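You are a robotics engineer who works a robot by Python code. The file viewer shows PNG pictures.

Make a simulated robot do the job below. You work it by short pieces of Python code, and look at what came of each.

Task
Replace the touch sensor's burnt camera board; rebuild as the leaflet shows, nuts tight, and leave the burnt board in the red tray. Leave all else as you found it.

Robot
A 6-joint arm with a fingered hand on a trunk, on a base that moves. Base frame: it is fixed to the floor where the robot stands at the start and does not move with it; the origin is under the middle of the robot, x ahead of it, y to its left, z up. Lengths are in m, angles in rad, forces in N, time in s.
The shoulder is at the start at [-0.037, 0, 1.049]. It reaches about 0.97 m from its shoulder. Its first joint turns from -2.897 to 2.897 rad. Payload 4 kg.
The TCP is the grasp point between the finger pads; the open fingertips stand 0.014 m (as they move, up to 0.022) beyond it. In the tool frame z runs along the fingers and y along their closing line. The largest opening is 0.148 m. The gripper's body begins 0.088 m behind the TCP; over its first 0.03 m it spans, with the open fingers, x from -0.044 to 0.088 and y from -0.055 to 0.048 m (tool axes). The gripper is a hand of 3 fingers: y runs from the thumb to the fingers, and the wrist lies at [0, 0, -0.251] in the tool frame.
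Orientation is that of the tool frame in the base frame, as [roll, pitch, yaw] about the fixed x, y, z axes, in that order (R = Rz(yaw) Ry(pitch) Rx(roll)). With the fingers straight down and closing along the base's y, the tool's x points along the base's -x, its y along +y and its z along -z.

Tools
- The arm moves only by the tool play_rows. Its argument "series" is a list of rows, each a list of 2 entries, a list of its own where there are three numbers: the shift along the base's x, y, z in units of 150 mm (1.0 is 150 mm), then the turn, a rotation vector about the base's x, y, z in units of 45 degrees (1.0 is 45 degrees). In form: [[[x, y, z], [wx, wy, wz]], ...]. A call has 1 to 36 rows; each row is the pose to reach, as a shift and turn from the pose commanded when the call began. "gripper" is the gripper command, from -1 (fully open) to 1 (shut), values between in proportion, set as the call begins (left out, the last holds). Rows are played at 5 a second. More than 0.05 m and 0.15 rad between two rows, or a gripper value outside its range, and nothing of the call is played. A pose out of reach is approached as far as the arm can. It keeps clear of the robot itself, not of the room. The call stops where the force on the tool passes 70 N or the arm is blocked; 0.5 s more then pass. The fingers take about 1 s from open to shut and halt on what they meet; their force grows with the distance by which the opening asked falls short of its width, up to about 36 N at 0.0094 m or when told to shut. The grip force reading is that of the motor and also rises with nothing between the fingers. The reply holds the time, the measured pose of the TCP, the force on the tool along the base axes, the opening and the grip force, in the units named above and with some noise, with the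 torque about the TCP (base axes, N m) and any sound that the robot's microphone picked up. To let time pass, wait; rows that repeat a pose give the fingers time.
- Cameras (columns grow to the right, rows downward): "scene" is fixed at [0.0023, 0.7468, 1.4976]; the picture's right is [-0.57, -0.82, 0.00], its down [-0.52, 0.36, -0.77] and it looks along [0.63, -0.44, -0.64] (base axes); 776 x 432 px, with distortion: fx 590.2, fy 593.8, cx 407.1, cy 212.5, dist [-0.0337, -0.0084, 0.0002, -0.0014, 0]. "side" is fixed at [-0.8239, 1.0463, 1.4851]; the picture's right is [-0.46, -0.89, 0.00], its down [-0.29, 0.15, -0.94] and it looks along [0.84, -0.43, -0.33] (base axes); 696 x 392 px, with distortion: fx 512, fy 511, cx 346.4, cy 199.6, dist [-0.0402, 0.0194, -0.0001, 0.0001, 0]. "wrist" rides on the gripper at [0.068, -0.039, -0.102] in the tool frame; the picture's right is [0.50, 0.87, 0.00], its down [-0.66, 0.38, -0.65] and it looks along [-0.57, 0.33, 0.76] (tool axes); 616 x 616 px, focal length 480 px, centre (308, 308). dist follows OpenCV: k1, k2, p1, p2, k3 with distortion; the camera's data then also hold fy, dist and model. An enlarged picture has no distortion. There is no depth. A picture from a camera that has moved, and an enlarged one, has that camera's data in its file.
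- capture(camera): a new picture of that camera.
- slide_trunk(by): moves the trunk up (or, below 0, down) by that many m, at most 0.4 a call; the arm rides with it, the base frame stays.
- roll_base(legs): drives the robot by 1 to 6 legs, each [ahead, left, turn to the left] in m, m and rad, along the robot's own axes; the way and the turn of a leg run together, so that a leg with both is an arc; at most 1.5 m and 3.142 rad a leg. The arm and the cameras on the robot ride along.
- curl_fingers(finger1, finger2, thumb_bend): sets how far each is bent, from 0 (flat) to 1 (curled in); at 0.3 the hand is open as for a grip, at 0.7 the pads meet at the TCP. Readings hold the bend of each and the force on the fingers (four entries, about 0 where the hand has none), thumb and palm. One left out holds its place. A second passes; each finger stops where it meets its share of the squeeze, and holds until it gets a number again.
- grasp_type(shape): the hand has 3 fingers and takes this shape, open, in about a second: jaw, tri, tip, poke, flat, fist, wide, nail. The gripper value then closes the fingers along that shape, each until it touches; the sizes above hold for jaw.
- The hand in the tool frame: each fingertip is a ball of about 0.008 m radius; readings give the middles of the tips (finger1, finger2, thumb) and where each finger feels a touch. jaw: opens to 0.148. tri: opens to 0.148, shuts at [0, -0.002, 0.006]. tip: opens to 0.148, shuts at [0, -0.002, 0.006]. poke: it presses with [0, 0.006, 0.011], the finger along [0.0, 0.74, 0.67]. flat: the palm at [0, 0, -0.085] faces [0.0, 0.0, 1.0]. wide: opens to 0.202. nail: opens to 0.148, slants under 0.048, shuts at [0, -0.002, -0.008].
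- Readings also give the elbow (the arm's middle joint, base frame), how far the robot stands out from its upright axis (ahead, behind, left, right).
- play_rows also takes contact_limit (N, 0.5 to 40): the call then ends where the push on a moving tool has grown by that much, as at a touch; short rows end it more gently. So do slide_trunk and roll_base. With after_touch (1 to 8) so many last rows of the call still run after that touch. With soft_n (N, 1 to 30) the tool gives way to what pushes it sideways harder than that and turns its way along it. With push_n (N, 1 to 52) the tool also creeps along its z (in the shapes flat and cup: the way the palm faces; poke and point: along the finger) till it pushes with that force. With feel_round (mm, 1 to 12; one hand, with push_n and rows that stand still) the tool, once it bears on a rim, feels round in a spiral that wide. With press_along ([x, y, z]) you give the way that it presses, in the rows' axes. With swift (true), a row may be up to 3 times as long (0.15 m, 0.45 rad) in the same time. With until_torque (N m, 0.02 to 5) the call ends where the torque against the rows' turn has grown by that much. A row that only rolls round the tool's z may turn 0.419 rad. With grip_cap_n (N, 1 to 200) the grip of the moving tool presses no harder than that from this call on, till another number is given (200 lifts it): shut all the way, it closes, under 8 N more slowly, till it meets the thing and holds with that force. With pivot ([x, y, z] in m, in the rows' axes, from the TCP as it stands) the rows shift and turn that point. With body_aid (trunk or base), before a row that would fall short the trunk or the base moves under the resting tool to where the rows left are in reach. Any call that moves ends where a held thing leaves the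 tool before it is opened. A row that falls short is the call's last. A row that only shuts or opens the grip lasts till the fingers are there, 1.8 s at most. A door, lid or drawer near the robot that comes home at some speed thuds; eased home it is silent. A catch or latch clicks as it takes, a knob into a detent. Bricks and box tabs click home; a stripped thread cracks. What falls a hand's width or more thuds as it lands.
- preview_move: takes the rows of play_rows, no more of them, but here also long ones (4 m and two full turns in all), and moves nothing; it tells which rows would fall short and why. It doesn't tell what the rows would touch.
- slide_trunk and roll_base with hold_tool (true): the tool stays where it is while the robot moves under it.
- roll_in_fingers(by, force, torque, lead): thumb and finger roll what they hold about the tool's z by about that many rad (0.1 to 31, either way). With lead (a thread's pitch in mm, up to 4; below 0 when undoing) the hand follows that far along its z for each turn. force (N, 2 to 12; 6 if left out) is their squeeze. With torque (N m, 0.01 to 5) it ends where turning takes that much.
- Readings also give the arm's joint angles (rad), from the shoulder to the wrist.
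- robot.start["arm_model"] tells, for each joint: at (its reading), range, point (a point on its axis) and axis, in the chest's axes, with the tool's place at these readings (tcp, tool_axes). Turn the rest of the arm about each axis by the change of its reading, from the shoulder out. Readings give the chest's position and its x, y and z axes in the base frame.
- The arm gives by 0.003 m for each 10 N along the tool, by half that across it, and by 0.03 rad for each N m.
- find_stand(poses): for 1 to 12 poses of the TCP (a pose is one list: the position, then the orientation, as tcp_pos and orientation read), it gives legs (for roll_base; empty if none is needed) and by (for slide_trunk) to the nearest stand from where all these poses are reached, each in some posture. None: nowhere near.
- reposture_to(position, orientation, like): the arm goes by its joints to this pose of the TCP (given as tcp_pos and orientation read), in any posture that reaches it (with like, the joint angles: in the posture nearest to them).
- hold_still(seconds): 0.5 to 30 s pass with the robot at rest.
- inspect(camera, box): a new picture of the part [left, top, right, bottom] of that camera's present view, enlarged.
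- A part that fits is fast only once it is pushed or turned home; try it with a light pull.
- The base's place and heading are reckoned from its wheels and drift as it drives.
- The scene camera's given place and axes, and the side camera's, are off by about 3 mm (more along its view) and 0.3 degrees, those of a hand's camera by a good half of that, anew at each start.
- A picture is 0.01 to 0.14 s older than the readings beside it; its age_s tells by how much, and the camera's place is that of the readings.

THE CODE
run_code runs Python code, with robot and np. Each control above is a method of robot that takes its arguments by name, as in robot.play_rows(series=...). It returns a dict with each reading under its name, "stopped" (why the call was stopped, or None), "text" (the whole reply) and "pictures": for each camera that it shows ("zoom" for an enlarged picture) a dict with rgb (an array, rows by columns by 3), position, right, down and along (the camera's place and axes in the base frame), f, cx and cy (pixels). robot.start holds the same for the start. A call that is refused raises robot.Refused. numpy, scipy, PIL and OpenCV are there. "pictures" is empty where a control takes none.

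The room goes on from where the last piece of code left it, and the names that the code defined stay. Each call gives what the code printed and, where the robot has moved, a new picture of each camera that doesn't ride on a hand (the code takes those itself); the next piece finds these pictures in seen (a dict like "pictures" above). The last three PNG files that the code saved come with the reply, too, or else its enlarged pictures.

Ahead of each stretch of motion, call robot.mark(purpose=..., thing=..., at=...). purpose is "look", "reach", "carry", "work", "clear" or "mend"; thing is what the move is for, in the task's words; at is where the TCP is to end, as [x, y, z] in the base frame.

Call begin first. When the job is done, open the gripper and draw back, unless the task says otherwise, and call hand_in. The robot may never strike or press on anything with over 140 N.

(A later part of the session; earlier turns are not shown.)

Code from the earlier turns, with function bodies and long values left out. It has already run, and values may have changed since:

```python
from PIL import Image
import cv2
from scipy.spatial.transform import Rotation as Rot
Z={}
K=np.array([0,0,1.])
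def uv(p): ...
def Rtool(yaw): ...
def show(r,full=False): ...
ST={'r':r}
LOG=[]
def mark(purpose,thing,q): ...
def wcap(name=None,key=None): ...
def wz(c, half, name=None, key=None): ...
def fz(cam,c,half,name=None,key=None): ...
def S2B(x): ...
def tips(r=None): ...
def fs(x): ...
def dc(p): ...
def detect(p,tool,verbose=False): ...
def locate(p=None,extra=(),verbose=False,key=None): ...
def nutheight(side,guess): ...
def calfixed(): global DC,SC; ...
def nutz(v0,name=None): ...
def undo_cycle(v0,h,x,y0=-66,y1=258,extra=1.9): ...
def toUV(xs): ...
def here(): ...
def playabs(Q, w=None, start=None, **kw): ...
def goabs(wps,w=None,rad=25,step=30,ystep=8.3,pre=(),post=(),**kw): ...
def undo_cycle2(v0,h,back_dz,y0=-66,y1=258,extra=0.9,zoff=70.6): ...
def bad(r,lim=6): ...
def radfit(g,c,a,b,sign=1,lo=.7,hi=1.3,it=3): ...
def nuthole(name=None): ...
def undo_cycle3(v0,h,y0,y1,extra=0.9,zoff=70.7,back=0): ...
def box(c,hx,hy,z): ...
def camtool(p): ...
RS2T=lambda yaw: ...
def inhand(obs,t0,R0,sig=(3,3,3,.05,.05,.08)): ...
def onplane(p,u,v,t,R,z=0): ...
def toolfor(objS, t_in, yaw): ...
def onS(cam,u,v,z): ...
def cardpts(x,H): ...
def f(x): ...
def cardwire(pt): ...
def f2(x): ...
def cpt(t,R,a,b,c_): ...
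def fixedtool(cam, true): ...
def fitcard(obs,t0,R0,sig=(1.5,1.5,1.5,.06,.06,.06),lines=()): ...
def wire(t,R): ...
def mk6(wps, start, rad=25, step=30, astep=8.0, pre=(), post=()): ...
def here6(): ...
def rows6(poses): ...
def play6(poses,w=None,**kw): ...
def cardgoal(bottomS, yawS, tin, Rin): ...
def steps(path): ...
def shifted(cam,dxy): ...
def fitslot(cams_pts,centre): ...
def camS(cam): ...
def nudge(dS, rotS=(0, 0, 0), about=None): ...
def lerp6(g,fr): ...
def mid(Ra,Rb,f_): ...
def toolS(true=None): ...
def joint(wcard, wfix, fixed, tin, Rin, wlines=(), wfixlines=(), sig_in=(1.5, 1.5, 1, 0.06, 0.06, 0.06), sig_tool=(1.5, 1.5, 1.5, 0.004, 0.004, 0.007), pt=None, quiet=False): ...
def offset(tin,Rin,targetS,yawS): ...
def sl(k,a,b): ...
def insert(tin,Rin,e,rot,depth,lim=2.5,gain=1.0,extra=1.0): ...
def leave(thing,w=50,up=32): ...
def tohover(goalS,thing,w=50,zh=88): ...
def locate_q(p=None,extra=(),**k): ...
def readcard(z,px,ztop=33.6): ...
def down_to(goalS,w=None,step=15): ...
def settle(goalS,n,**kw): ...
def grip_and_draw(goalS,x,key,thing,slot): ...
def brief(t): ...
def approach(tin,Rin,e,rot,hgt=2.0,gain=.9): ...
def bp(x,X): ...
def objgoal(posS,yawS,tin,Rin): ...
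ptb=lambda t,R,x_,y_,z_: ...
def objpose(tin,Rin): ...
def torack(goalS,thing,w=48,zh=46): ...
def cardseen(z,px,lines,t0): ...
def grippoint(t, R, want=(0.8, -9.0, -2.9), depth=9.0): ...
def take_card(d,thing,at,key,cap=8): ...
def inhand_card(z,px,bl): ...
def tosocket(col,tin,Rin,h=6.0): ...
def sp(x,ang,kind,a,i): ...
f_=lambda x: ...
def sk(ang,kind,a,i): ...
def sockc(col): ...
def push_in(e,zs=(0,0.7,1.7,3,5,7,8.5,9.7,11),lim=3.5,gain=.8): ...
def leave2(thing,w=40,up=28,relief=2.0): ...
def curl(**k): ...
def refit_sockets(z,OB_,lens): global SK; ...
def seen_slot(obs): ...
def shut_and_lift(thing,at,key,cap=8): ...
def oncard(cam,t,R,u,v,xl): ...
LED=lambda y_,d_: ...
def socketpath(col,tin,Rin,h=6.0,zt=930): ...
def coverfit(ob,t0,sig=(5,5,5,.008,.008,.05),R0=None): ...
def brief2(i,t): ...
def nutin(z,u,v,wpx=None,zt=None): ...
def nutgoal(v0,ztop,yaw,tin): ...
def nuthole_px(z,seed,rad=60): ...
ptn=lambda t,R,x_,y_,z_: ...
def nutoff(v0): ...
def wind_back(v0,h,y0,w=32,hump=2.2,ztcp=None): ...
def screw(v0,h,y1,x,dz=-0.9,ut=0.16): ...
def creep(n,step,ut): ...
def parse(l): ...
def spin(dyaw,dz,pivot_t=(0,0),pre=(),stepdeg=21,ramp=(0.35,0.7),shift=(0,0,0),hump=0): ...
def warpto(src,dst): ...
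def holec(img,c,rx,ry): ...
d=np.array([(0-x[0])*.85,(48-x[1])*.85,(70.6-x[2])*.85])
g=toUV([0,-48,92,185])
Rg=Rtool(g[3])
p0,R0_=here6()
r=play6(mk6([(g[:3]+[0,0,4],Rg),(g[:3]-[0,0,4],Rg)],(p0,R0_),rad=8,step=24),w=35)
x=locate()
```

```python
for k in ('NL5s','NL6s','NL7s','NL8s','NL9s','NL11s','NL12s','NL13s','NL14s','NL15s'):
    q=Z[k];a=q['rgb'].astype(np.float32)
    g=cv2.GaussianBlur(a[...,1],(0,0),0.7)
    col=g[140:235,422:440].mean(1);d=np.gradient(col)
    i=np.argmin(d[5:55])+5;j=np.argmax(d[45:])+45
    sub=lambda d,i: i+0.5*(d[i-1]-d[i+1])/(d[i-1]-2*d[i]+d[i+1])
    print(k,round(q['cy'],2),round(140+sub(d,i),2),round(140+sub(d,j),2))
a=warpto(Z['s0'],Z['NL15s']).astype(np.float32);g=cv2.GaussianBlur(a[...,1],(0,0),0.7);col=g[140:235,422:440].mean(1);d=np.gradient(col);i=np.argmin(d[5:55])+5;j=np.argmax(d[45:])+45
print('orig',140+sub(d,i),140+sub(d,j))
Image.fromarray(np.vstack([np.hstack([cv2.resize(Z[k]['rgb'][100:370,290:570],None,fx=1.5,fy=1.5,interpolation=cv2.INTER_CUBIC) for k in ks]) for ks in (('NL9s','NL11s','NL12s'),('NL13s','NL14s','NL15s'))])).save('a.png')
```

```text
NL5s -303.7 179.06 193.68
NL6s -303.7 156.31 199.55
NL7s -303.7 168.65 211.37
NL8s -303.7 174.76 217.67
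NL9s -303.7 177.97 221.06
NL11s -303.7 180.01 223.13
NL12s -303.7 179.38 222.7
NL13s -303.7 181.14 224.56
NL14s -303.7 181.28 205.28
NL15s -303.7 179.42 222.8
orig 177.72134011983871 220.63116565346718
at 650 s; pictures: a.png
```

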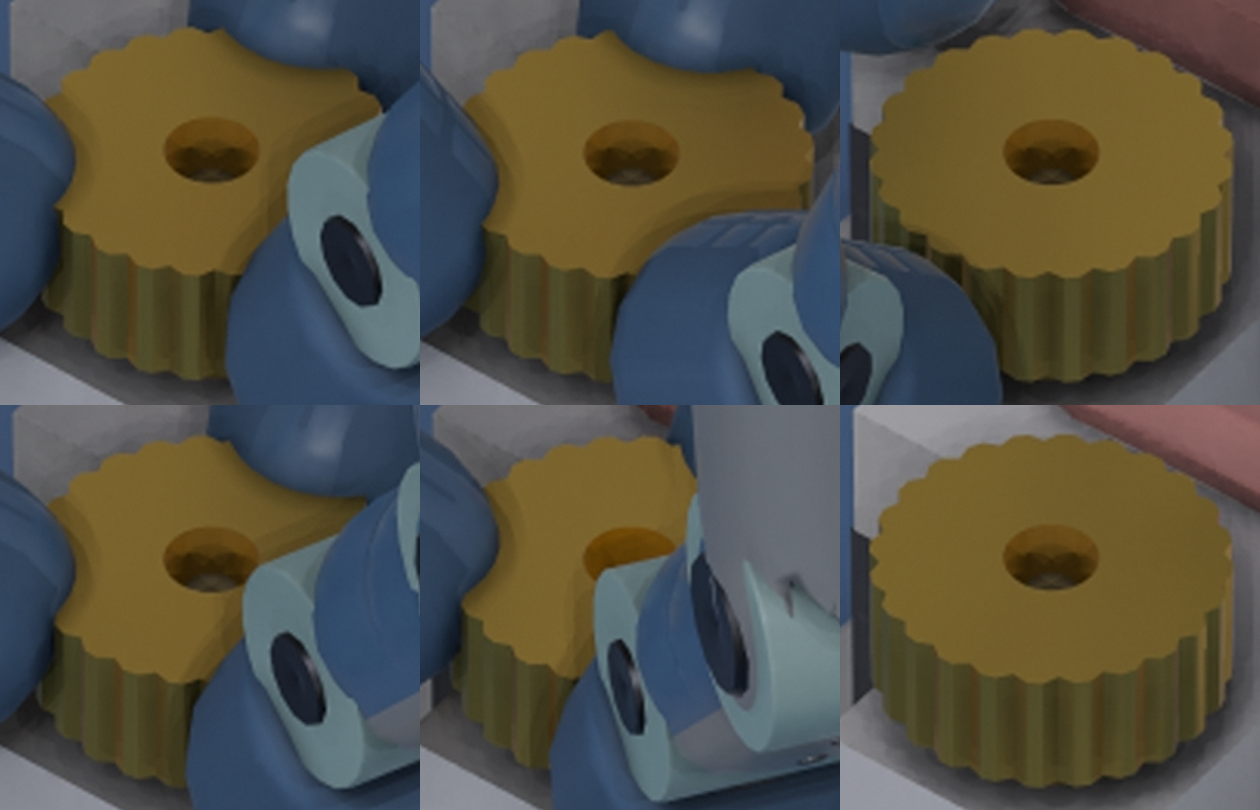

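```python
mark('reach','right nut',toUV([0,-48,70.8,185]))
g=toUV([0,-48,71.0,185]);Rg=Rtool(g[3]);p0,R0_=here6()
r=play6([(np.r_[p0[:2]+(g[:2]-p0[:2])*a,p0[2]+(g[2]-p0[2])*b],Rg) for a,b in ((.6,.2),(1,.55),(1,.85),(1,1))],w=32);tips()
wcap('a.png');x=locate()
assert not bad(r,3) and max(r['finger forces'])<2
mark('work','right nut',toUV([0,-48,70.6,185]))
d=np.array([(0-x[0])*.85,(-48-x[1])*.85,(70.6-x[2])*.85])
r=play6([nudge(d*f_) for f_ in (.6,1,1,1,1,1)],w=0,grip_cap_n=24);tips()
wcap();x=locate()
zr=fz('scene',tuple(uv(S2B([0,-48,72]))*1000),15,None,'NR9s')
p0,R0_=here6();angs=np.cumsum([3,5,6,6,6,6,6,6,6,6,6,5,5,4,4,4,4,4,4,4,4,4,4,4,4,4,4,4,4,4,4,4,4,4,4,4])
r=play6([(p0,Rot.from_rotvec(K*np.radians(-a)).as_matrix()@R0_) for a in angs],until_torque=0.3);tips()
wcap('a.png');x=locate()
zr=fz('scene',tuple(uv(S2B([0,-48,72]))*1000),15,'b.png','NR10s');z=fz('side',(622,143,850),20,'c.png','T15d')
```

```text
t 650.8 uvz [622.2  94.4 885.1] yaw 185.78 tilt [-0.09 -0.22] F [-0.3  0.3 -0.3] M [-0.01 -0.03  0.02] w 0.0314 gf 0.1 stop None
tips [[21.0, 12.0, 5.8], [-20.5, 11.3, 5.5], [0.0, -24.3, 6.3]] centre [ 0.45 -0.34] in uv [-0.42 -0.38] r 23.97 forces [0.1, 0.0, 0.0, 0.0, 0.0, 0.0] touch None
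located by ['red', 'green'] tool in sensor frame [  0.49 -48.34  70.06] yaw 185.12 tilt [-0.07 -0.19] err [0.64 0.78 0.66] res 0.1
t 653.4 uvz [620.1  96.  886.5] yaw 185.78 tilt [-0.09 -0.22] F [ 0.  -0.3 -3.1] M [ 0.02 -0.04  0.01] w 0.0187 gf 24.0 stop None
    ['mean force: [0.22, -0.56, -0.43]']
tips [[14.1, 7.7, 6.1], [-15.9, 9.2, 6.2], [-0.7, -17.1, 6.3]] centre [-1.32  0.09] in uv [1.3  0.22] r 17.2 forces [16.5, 15.8, 0.1, 0.0, 15.9, 0.1] touch [[0.0097, 0.0056, 0.0058], [-0.0109, 0.0066, 0.0058], [-0.0005, -0.0119, 0.0056]]
located by ['red', 'green'] tool in sensor frame [ -0.85 -48.53  69.95] yaw 185.10 tilt [-0.03 -0.28] err [ 1.41 -1.04 -0.84] res 0.2
t 661.9 uvz [622.5  97.5 884.6] yaw 22.14 tilt [-0.25  0.31] F [ 2.8  4.  -0.9] M [ 0.01 -0.    0.26] w 0.0186 gf 23.8 stop None
tips [[13.3, 7.3, 5.2], [-15.9, 9.2, 6.2], [-0.3, -16.5, 5.9]] centre [-1.83  0.16] in uv [-1.63 -0.83] r 16.73 forces [21.7, 24.0, 0.0, 0.1, 18.6, 0.0] touch [[0.0086, 0.0055, 0.0048], [-0.0128, 0.0075, 0.0062], [-0.001, -0.0111, 0.0061]]
located by ['scrBR'] tool in sensor frame [  1.73 -47.08  69.33] yaw 21.31 tilt [-0.2   0.27] err [ 1.61 -1.01  0.44] res 0.2
at 662 s; pictures: scene, side, a.png, b.png, c.png
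```

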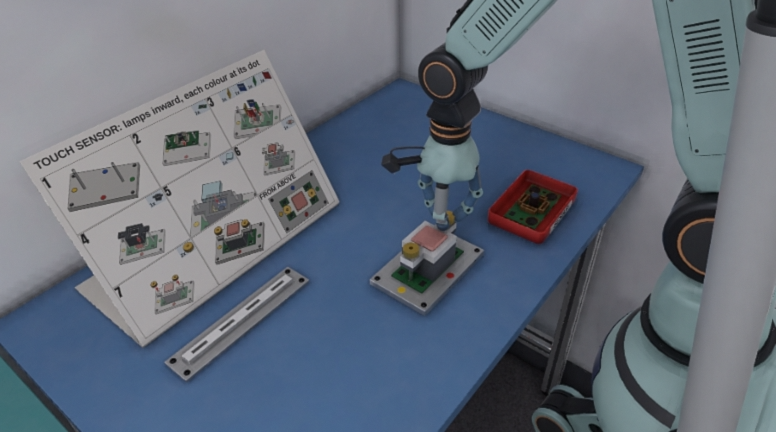

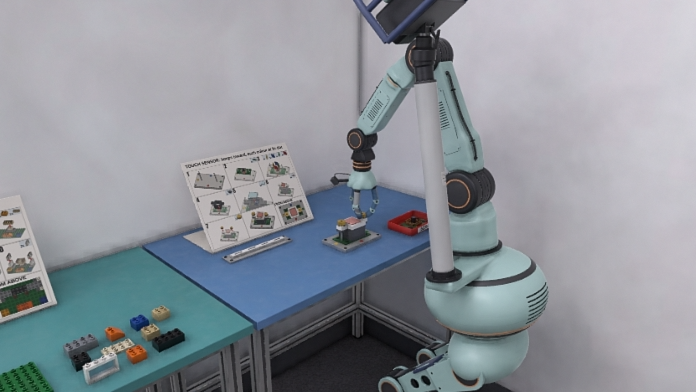

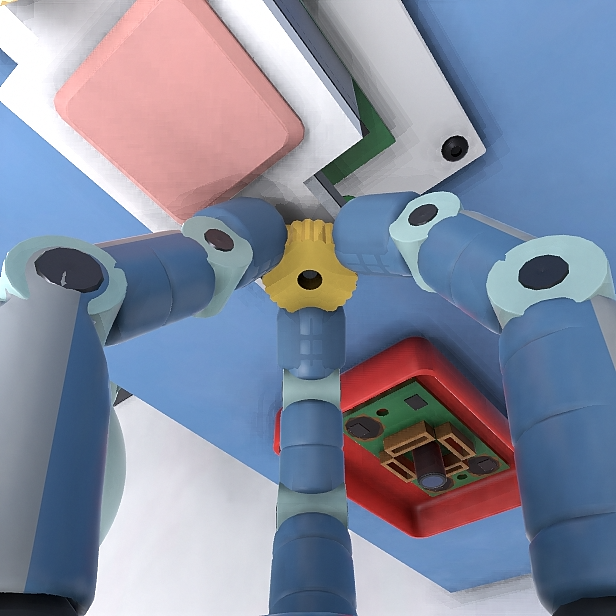

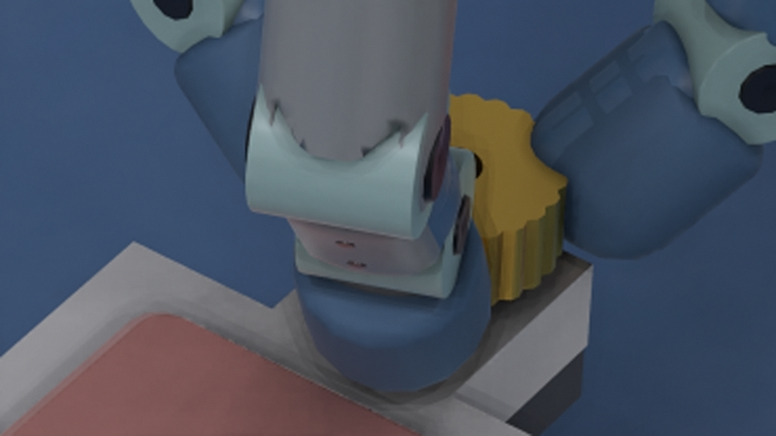

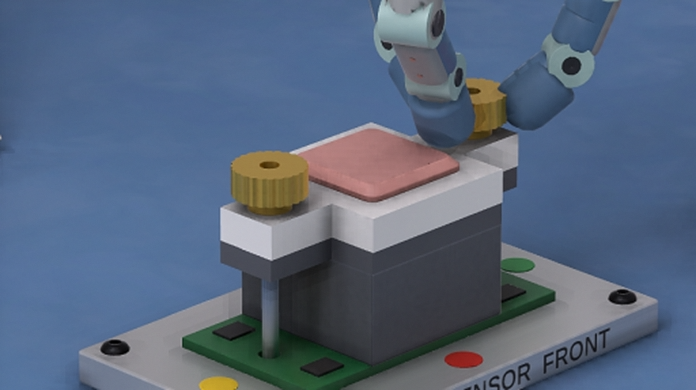

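```python
p0,R0_=here6()
r=play6([(p0,Rot.from_rotvec(K*np.radians(-2.5*(i+1))).as_matrix()@R0_) for i in range(18)],until_torque=0.19,grip_cap_n=30);tips()
print(r['text'][-200:])
wcap('a.png');x=locate()
zr=fz('scene',tuple(uv(S2B([0,-48,72]))*1000),15,'b.png','NR11s');z=fz('side',(622,143,850),20,'c.png','T16d')
```

```text
t 667.4 uvz [624.1  95.3 885.3] yaw 346.67 tilt [0.34 0.19] F [ 2.   2.  -0.2] M [0.02 0.02 0.39] w 0.0193 gf 30.0 stop stopped in row 16: the torque grew by the amount asked; the commanded pose is now the measured one
    ['stopped in row 16: the torque grew by the amount asked; the commanded pose is now the measured one']
tips [[13.3, 7.3, 5.2], [-15.7, 8.2, 5.1], [0.7, -16.1, 5.4]] centre [-1.44  0.14] in uv [-1.43  0.19] r 16.38 forces [27.0, 33.7, 0.0, 0.0, 24.5, 0.0] touch [[0.0086, 0.0054, 0.0048], [-0.012, 0.0065, 0.0053], [-0.0012, -0.0103, 0.0049]]
 1.054]
chest axes: [[0.9326, 0.3134, -0.1791], [-0.3186, 0.9479, -0.0001], [0.1698, 0.0572, 0.9838]]
stopped in row 16: the torque grew by the amount asked; the commanded pose is now the measured one
located by ['scrBR'] tool in sensor frame [  2.14 -48.16  69.49] yaw -14.10 tilt [0.35 0.2 ] err [ 0.43  0.11 -0.1 ] res 0.1
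at 667 s; pictures: scene, side, a.png, b.png, c.png
```

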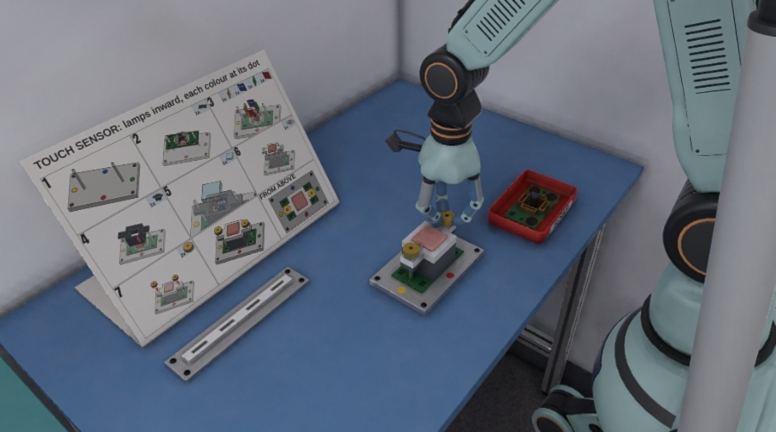

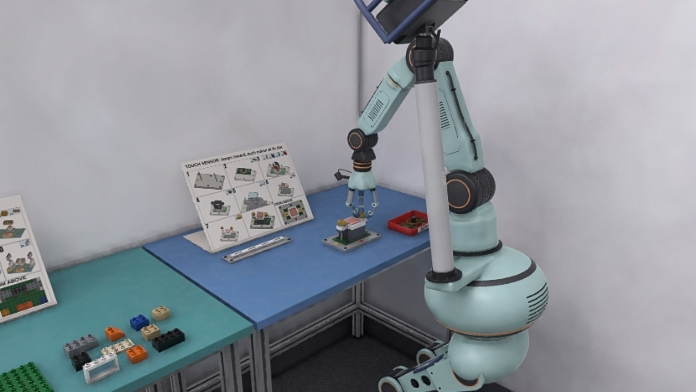

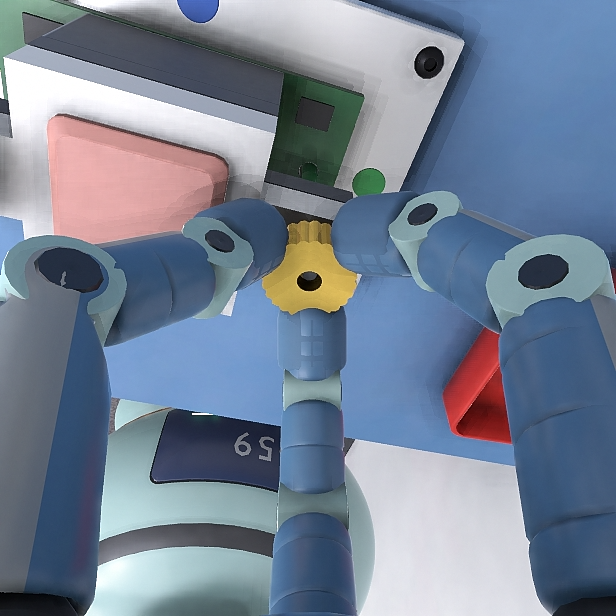

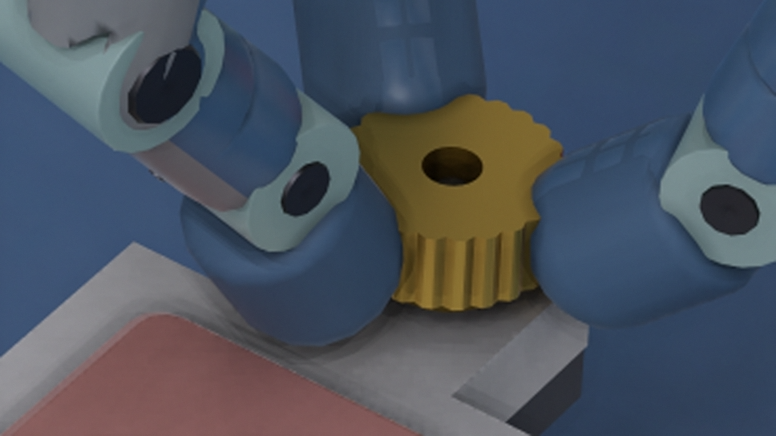

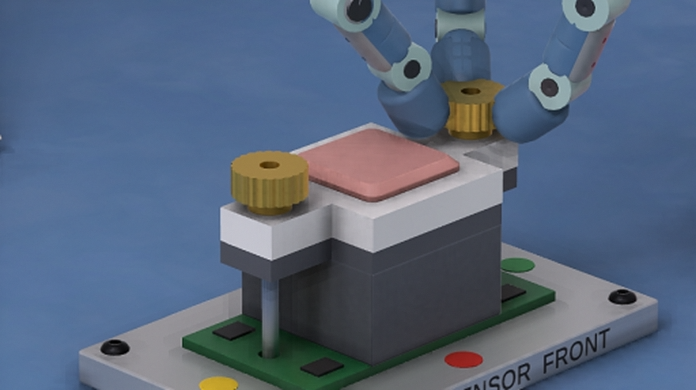

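```python
p0,R0_=here6()
r=play6([(p0,Rot.from_rotvec(K*np.radians(4*(i+1))).as_matrix()@R0_) for i in range(11)]+[(p0,Rot.from_rotvec(K*np.radians(44)).as_matrix()@R0_)]*2,until_torque=0.5,grip_cap_n=20);tips()
wcap('a.png');x=locate()
zr=fz('scene',tuple(uv(S2B([0,-48,72]))*1000),15,'b.png','NR12s')
```

```text
t 670.5 uvz [622.5  96.6 885.4] yaw 29.87 tilt [0.   0.57] F [-1.6  2.7  1.2] M [ 0.09 -0.03 -0.2 ] w 0.0188 gf 19.7 stop None
    ['mean force: [-3.19, 2.44, -0.45]']
tips [[10.6, 13.5, 5.2], [-16.4, 1.2, 3.8], [0.7, -16.1, 5.4]] centre [0.21 0.52] in uv [ 0.44 -0.34] r 16.63 forces [20.5, 21.5, 0.1, 0.1, 18.4, 0.0] touch [[0.0071, 0.0091, 0.0048], [-0.0121, 0.0005, 0.0049], [-0.0007, -0.0116, 0.005]]
located by ['scrBR'] tool in sensor frame [  0.67 -46.85  69.68] yaw 29.11 tilt [0.02 0.57] err [ 0.51  0.06 -0.01] res 0.1
at 670 s; pictures: scene, side, a.png, b.png
```

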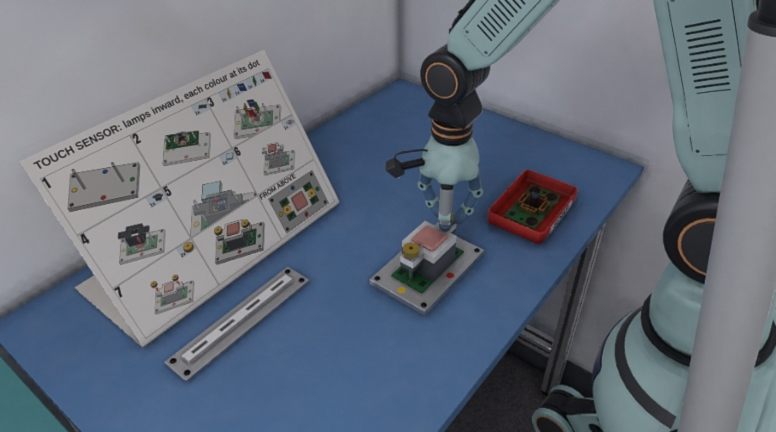

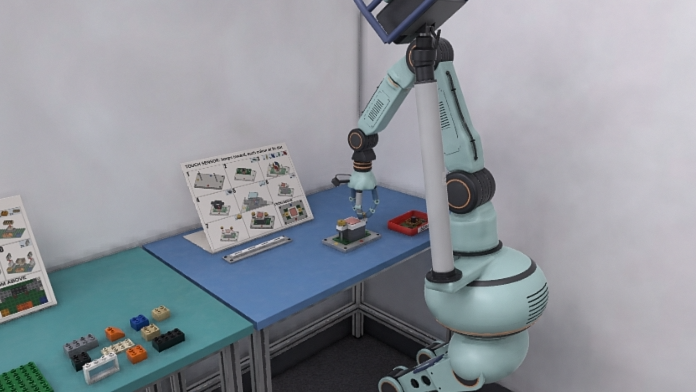

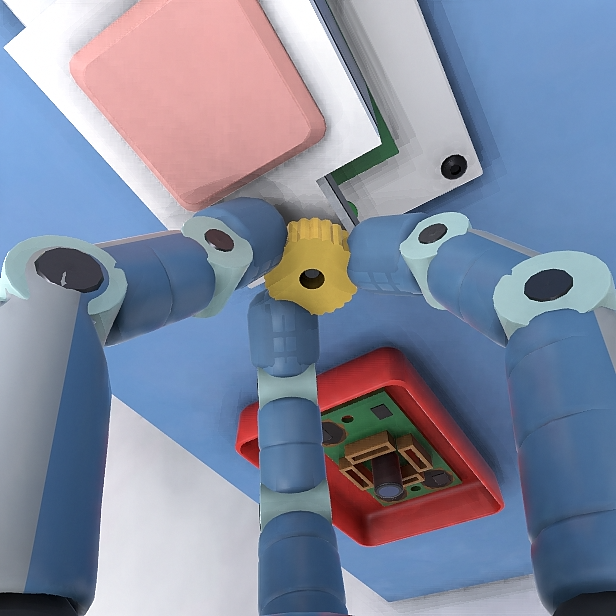

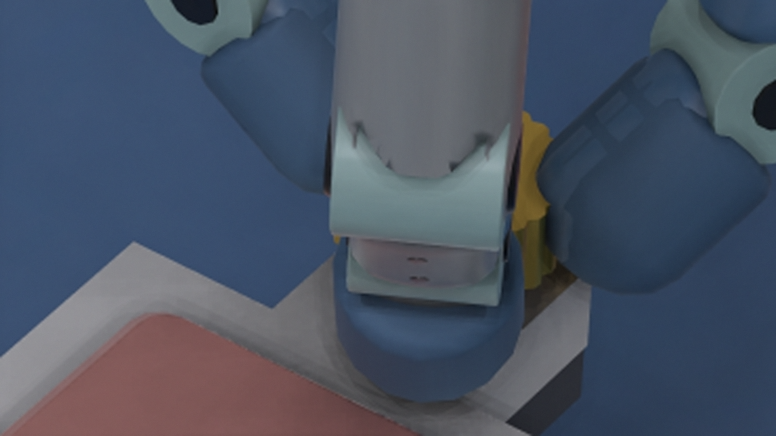

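```python
za=wz((312,280),60,None,'ra')
r=robot.hold_still(seconds=1.5);ST['r']=r;LOG.append(r['text']);show(r);tips()
wcap();zb=wz((312,280),60,None,'rb')
Image.fromarray(np.hstack([za['rgb'],zb['rgb']])).save('a.png')
zs=fz('scene',tuple(uv(S2B([0,48,75]))*1000),15,'b.png','NL16s')
def holey(q,x0,y0):
    a=(q['rgb'] if isinstance(q,dict) else q).astype(np.float32);g=cv2.GaussianBlur(a[...,1],(0,0),0.7)
    col=g[y0-40:y0+40,x0-9:x0+9].mean(1);d=np.gradient(col);i=np.argmin(d[5:35])+5;j=np.argmax(d[45:75])+45
    return round(y0-40+sub(d,i),2),round(y0-40+sub(d,j),2)
print('left',[holey(Z[k],431,200) for k in ('NL12s','NL15s','NL16s')],holey(warpto(Z['s0'],Z['NL15s']),431,200))
print('right',[holey(Z[k],452,164) for k in ('NR8s','NR9s','NR11s')],holey(warpto(Z['s0'],Z['NR8s']),452,164))
```

```text
t 672.0 uvz [620.7  96.1 885.7] yaw 29.18 tilt [-0.06  0.46] F [-5.1  0.5  0.3] M [ 0.03 -0.03 -0.36] w 0.0196 gf 20.0 stop None
tips [[14.6, 10.3, 5.1], [-16.1, 3.2, 3.9], [0.7, -16.1, 5.4]] centre [0.63 0.8 ] in uv [ 0.94 -0.39] r 16.9 forces [23.9, 21.7, 0.1, 0.0, 19.2, 0.1] touch [[0.0108, 0.0067, 0.0041], [-0.0109, 0.0028, 0.0043], [-0.0003, -0.0112, 0.0047]]
left [(np.float64(179.38), np.float64(222.7)), (np.float64(179.42), np.float64(222.8)), (np.float64(181.09), np.float64(224.43))] (np.float64(177.72), np.float64(220.63))
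right [(np.float64(143.76), np.float64(181.75)), (np.float64(143.71), np.float64(181.75)), (np.float64(146.4), np.float64(185.07))] (np.float64(144.31), np.float64(181.57))
at 672 s; pictures: scene, side, a.png, b.png
```

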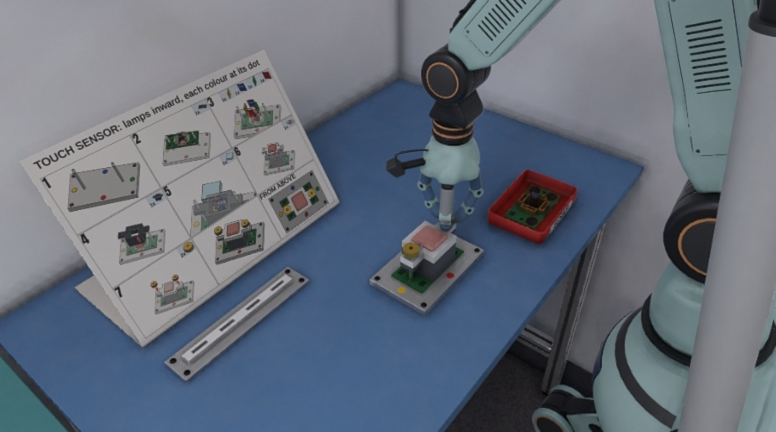

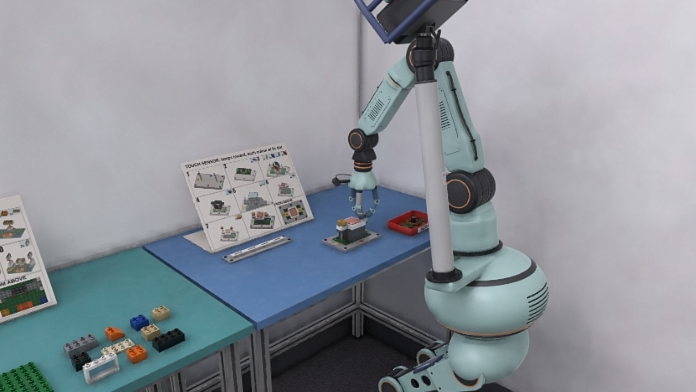

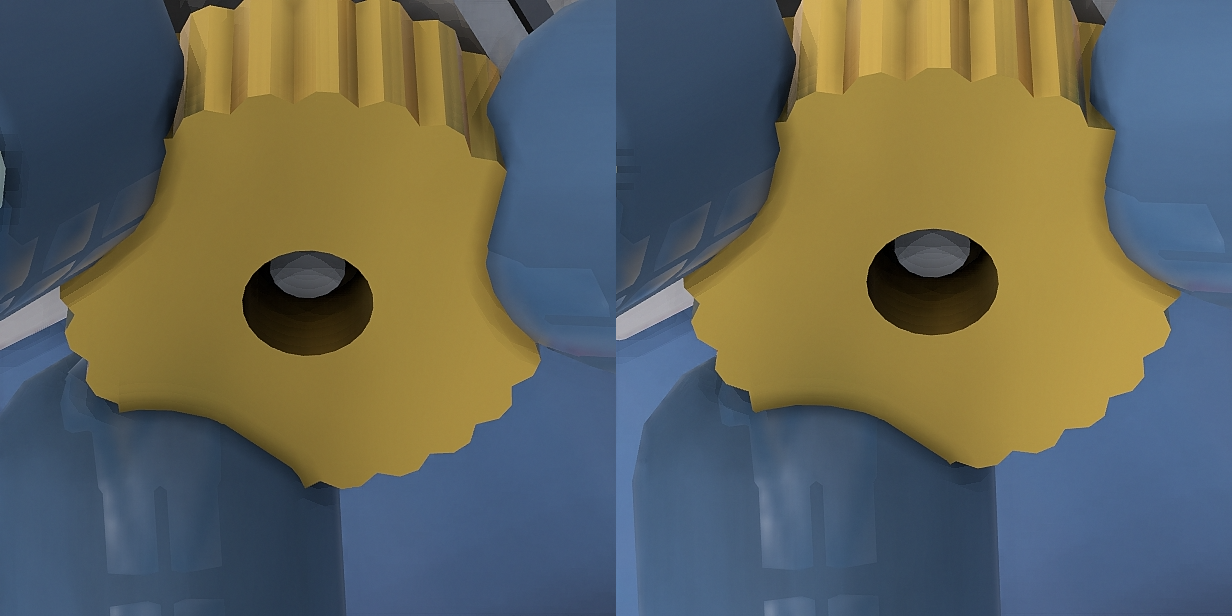

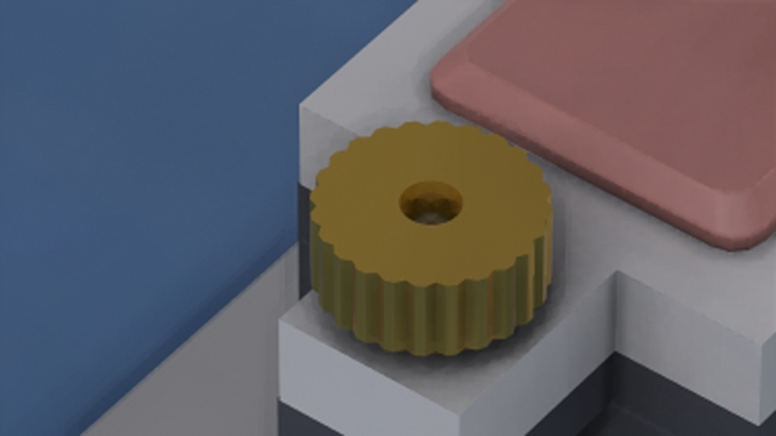

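```python
p0,R0_=here6();angs=np.cumsum([4,5,5,5,5,4,3,2.5,2.5,2.5,2.5,2,2,2,2,2,2])
r=play6([(p0,Rot.from_rotvec(K*np.radians(-a)).as_matrix()@R0_) for a in angs],until_torque=0.78,grip_cap_n=30);tips()
print(r['text'][-200:])
wcap('a.png');x=locate()
zr=fz('scene',tuple(uv(S2B([0,-48,72]))*1000),15,'b.png','NR13s');z=fz('side',(622,143,850),20,'c.png','T17d')
print(holey(zr,452,164))
def edge_y(q):
    g=cv2.GaussianBlur(q['rgb'].astype(np.float32)[...,0],(0,0),1);out=[]
    for xx in range(120,260,4):
        y0=int(436-(xx-80)*191/218);col=g[y0-15:y0+15,xx];d=np.gradient(col);i=np.argmax(d[2:-2])+2;out.append(y0-15+sub(d,i)-(436-(xx-80)*191/218))
    return round(float(np.median(out)),2)
print('plate edge',[(k,edge_y(Z[k])) for k in ('NL8s','NL9s','NL11s','NL13s','NL14s','NL15s','NL16s')])
```

```text
t 675.8 uvz [609.5 101.  884.9] yaw 337.39 tilt [-0.74  0.02] F [-34.7  20.2   0.8] M [0.05 0.02 0.16] w 0.0103 gf 30.0 stop None
tips [[8.5, -17.0, -5.1], [6.8, 15.3, -1.1], [0.5, -8.5, 2.8]] centre [17.71 -0.32] in uv [16.47 -6.51] r 19.05 forces [0.1, 21.2, 0.1, 0.1, 59.4, 0.0] touch [None, [0.0077, 0.0111, 0.0027], [0.0037, -0.0099, -0.0018]]
ing: [0.2536, 0.152, 0.326]
stands out: [0.433, 0.311, 0.35, 0.26]
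chest position: [0.1854, 0.1326, 1.0533]
chest axes: [[0.9332, 0.3135, -0.1758], [-0.3188, 0.9478, -0.0019], [0.166, 0.0578, 0.9844]]
located by ['green'] tool in sensor frame [-12.63 -41.93  69.02] yaw -23.39 tilt [-0.73  0.04] err [ 0.22  0.38 -0.17] res 0.0
(np.float64(146.33), np.float64(177.35))
plate edge [('NL8s', -2.68), ('NL9s', -2.58), ('NL11s', -2.74), ('NL13s', -2.68), ('NL14s', -2.69), ('NL15s', -3.05), ('NL16s', -3.01)]
at 676 s; pictures: scene, side, a.png, b.png, c.png
```

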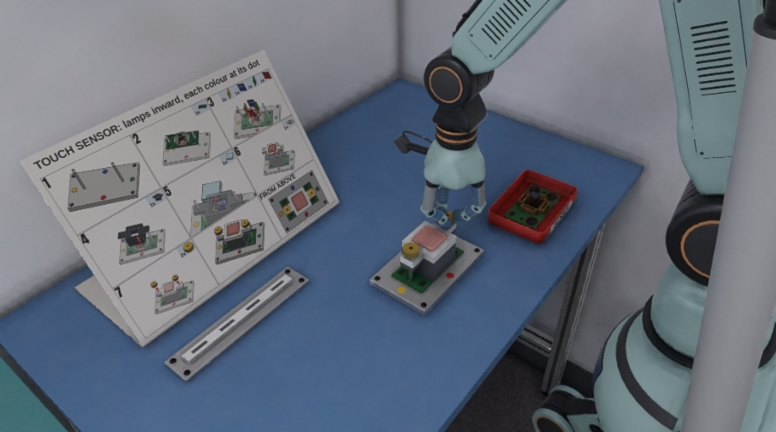

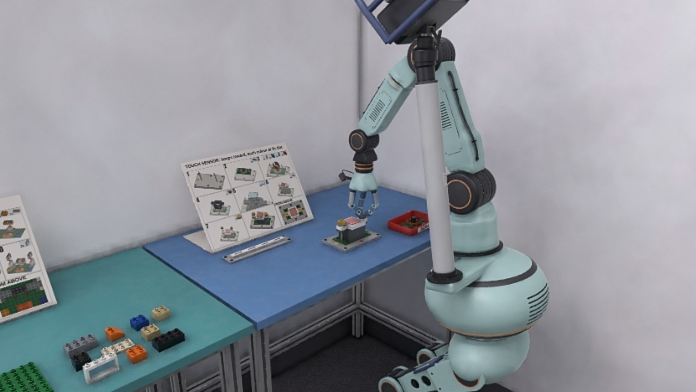

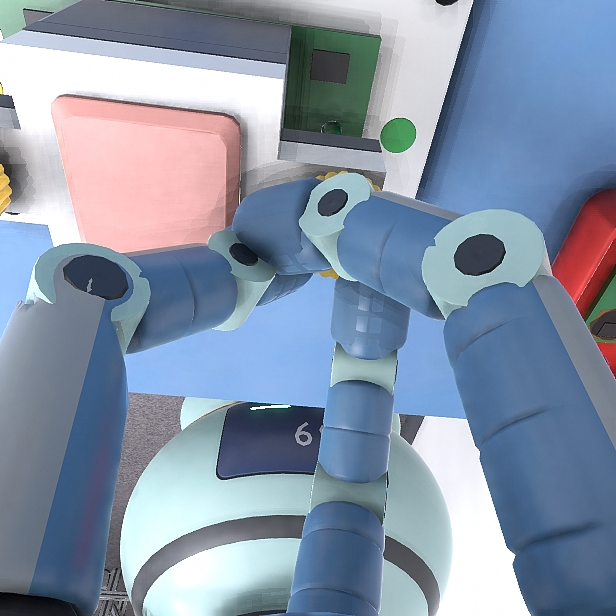

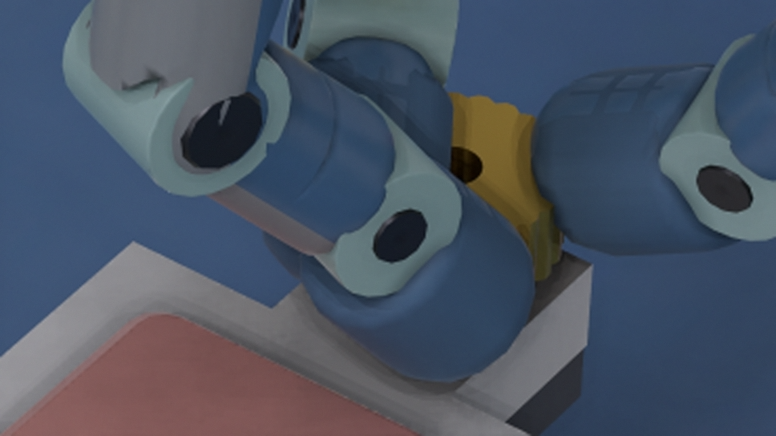

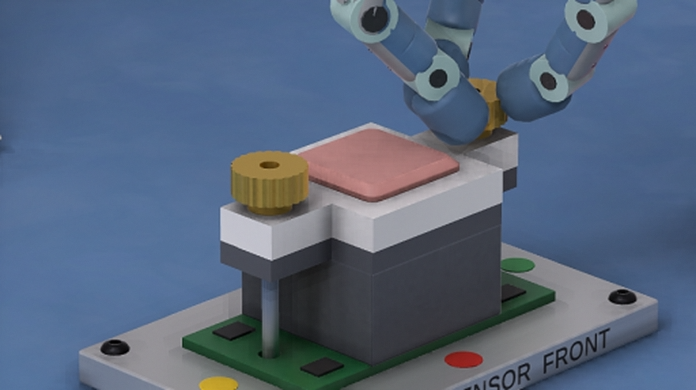

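```python
p0,R0_=here6()
mark('mend','right nut',uv(S2B([0,-48,73]))*1000)
r=play6([(p0+[0,0,dz],R0_) for dz in (0,0.5,1.5,2.5,3,3,3)],w=42);tips()
wcap('a.png');x=locate()
zr=fz('scene',tuple(uv(S2B([0,-48,72]))*1000),15,'b.png','NR14s');z=fz('side',(622,143,850),20,'c.png','T18d')
print(holey(zr,452,164));print(r['text'][-300:])
```

```text
t 680.6 uvz [624.   97.1 887.7] yaw 336.99 tilt [0.18 0.27] F [-1.   0.7  2.1] M [0.06 0.01 0.01] w 0.0424 gf 0.0 stop None
    ['mean force: [-0.05, 0.23, 0.86]']
tips [[24.8, 14.3, 6.4], [-25.0, 14.9, 6.3], [-0.3, -28.7, 6.6]] centre [-0.27  0.11] in uv [-0.3   0.01] r 28.81 forces [0.1, 0.0, 0.0, 0.1, 0.3, 0.0] touch None
located by ['green', 'scrBR'] tool in sensor frame [  1.43 -47.87  72.24] yaw -23.81 tilt [0.17 0.23] err [-0.24 -1.41  0.25] res 0.1
(np.float64(146.3), np.float64(184.41))
rn about the tool's z of: [0.873, -5.061]
trunk travel left (down, up): [-0.2, 0.117]
robot x, y, heading: [0.2537, 0.1519, 0.326]
stands out: [0.445, 0.309, 0.347, 0.26]
chest position: [0.1888, 0.1311, 1.0536]
chest axes: [[0.9326, 0.3135, -0.1788], [-0.3186, 0.9479, 0.0], [0.1695, 0.057, 0.9839]]
at 681 s; pictures: scene, side, a.png, b.png, c.png
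```

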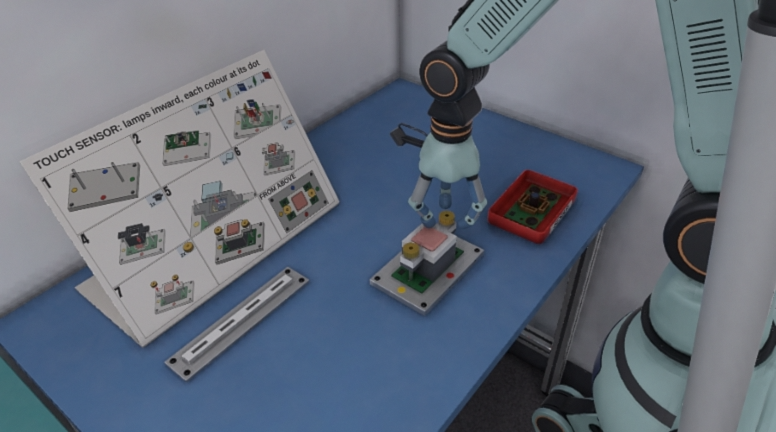

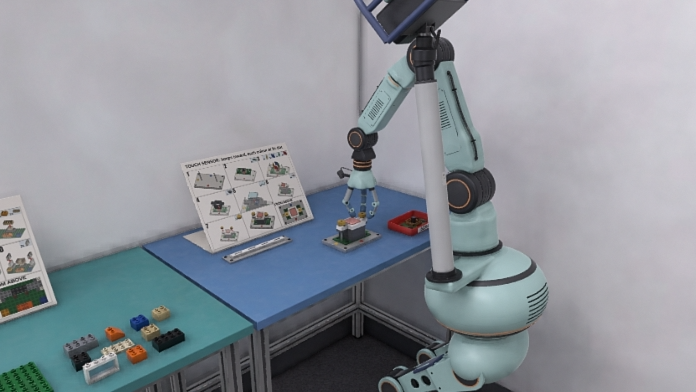

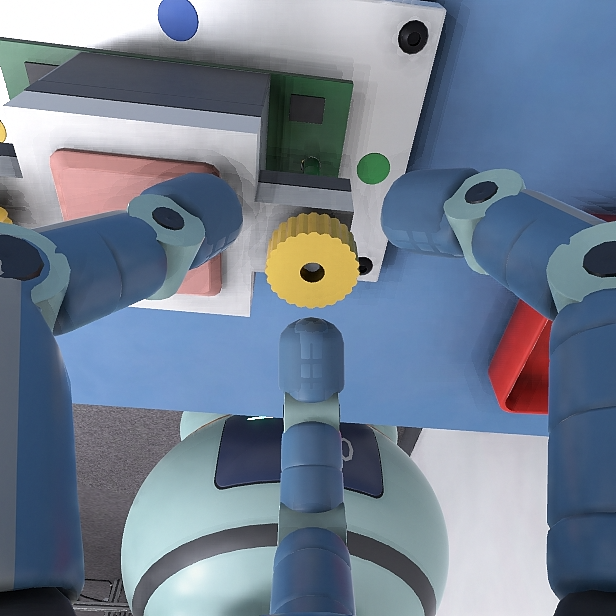

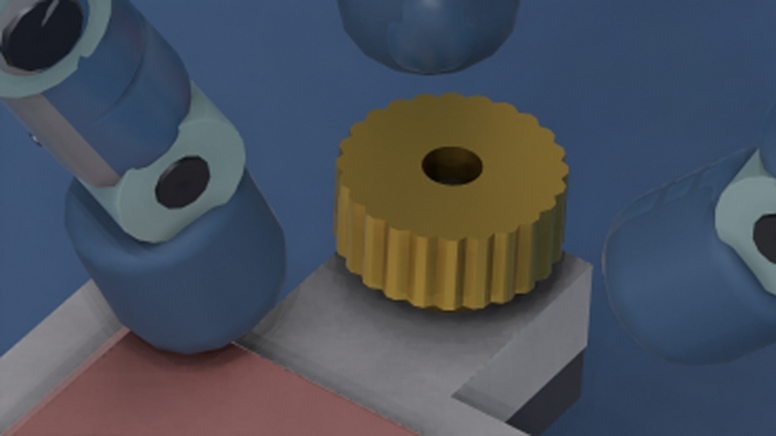

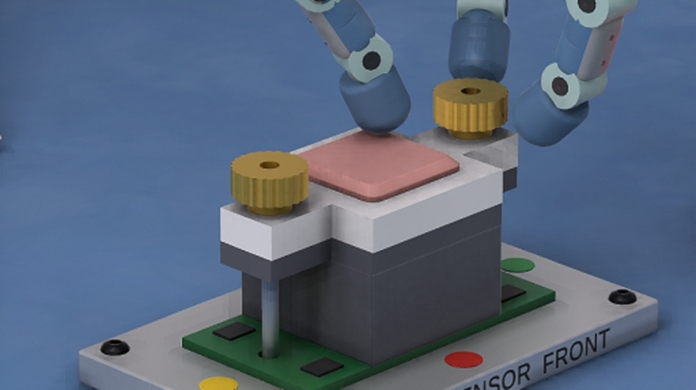

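```python
zs=fz('scene',tuple(uv(S2B([0,48,75]))*1000),15,None,'NL17s');print('left before lift',holey(zs,431,200))
p0,R0_=here6();mark('clear','right nut',p0+[0,0,26])
r=play6([(p0+[0,0,dz],R0_) for dz in (3,10,18,24,26)]);tips()
wcap('a.png');x=locate()
zs=fz('scene',tuple(uv(S2B([0,48,75]))*1000),15,None,'NL18s');zr=fz('scene',tuple(uv(S2B([0,-48,72]))*1000),15,None,'NR15s')
print('left',holey(zs,431,200),'right',holey(zr,452,164))
Image.fromarray(np.hstack([np.vstack([warpto(Z['s0'],q),q['rgb']]) for q in (zs,zr)])).save('b.png')
z=fz('side',(622,143,850),20,None,'T19d')
Image.fromarray(np.vstack([warpto(Z['d0'],z),z['rgb']])).save('c.png')
```

```text
left before lift (np.float64(181.27), np.float64(224.67))
t 681.9 uvz [623.2  96.5 914.5] yaw 336.99 tilt [0.13 0.17] F [ 0.3  0.1 -1.1] M [-0.03  0.05 -0.02] w 0.0423 gf 0.0 stop None
tips [[24.8, 14.3, 6.4], [-25.0, 14.9, 6.3], [-0.3, -28.7, 6.6]] centre [-0.27  0.11] in uv [-0.3   0.01] r 28.81 forces [0.1, 0.1, 0.0, 0.0, 0.0, 0.0] touch None
located by ['green', 'scrFR', 'scrBR'] tool in sensor frame [  1.67 -46.92  97.42] yaw -23.91 tilt [0.19 0.19] err [ 0.81  0.12 -1.37] res 0.8
left (np.float64(179.16), np.float64(222.45)) right (np.float64(144.76), np.float64(183.63))
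at 682 s; pictures: scene, side, a.png, b.png, c.png
```

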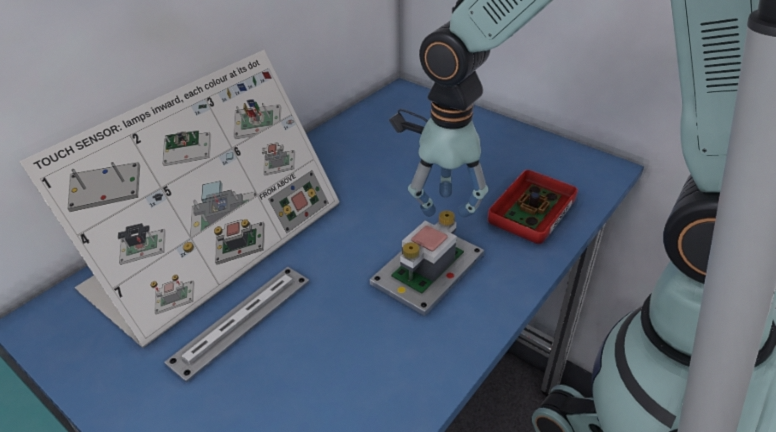

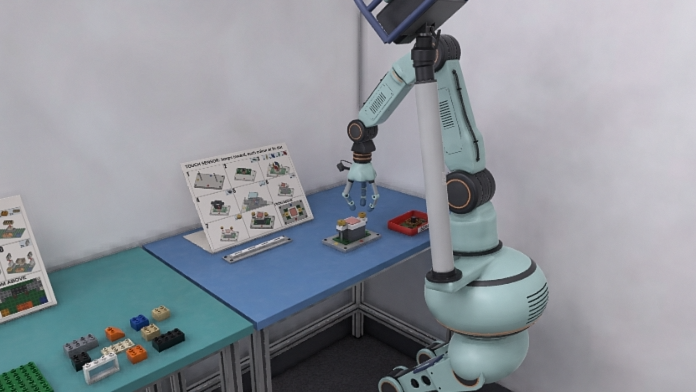

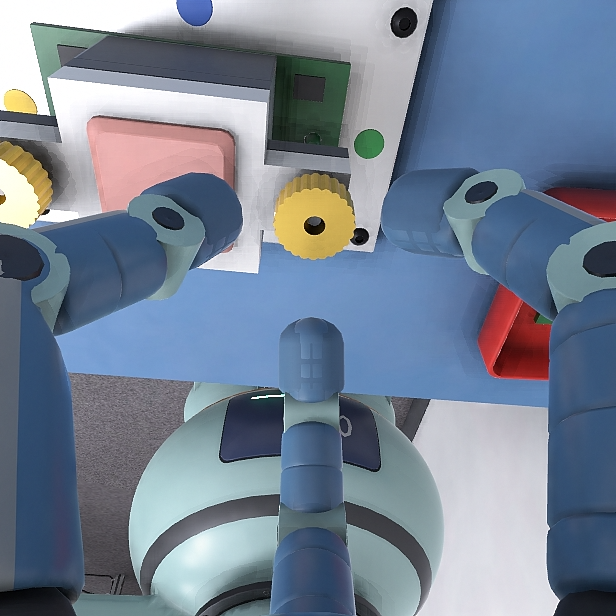

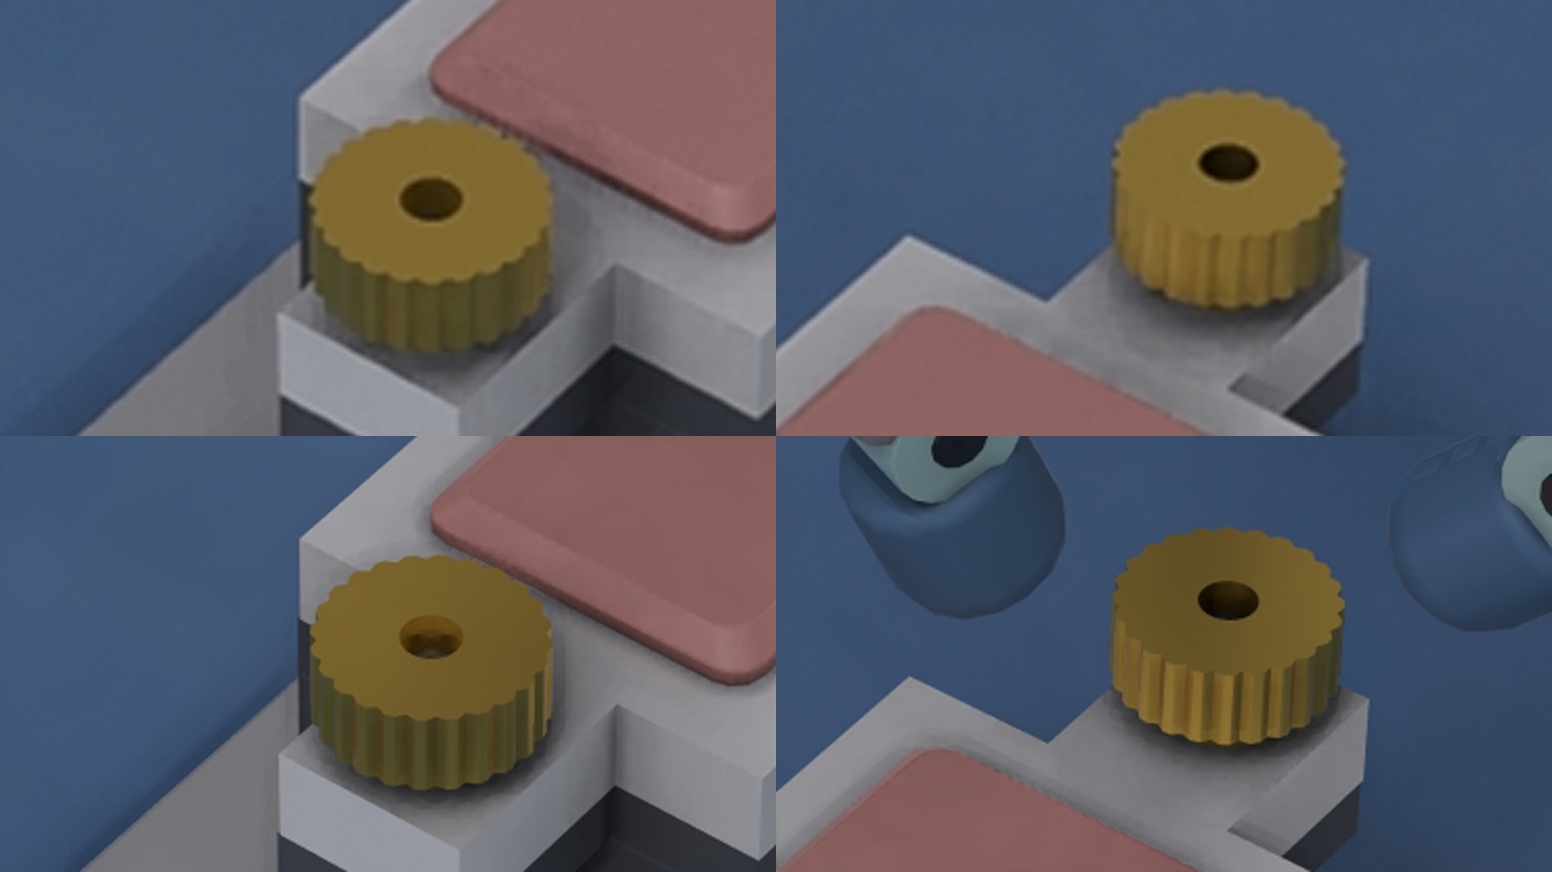

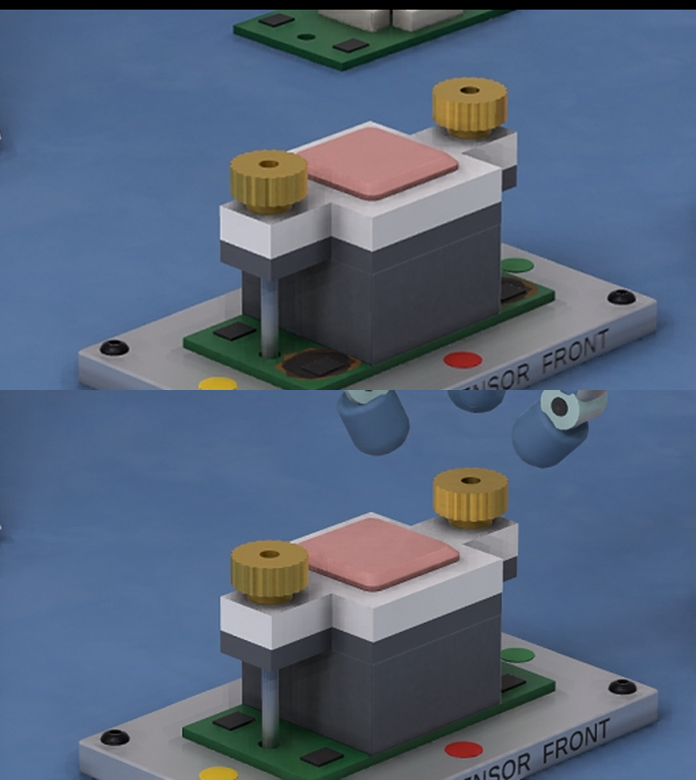

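```python
p0,R0_=here6();g=p0+[-50,0,120]
mark('clear','touch sensor',g)
r=play6(mk6([(p0+[0,0,50],R0_),(g,R0_)],(p0,R0_),rad=30,step=28),w=148)
print(r['gripper_width'])
wcap('a.png')
s_=robot.capture(camera='scene')['pictures']['scene']
Image.fromarray(np.vstack([robot.start['pictures']['scene']['rgb'],s_['rgb']])).save('b.png')
d_=robot.capture(camera='side')['pictures']['side']
Image.fromarray(np.vstack([robot.start['pictures']['side']['rgb'],d_['rgb']])).save('c.png')
```

```text
t 683.8 uvz [ 573.1   95.7 1033.2] yaw 336.99 tilt [0.18 0.27] F [ 0.4 -0.2  0.2] M [-0.   -0.01  0.01] w 0.1475 gf 0.0 stop None
0.1475
at 684 s; pictures: scene, side, a.png, b.png, c.png
```

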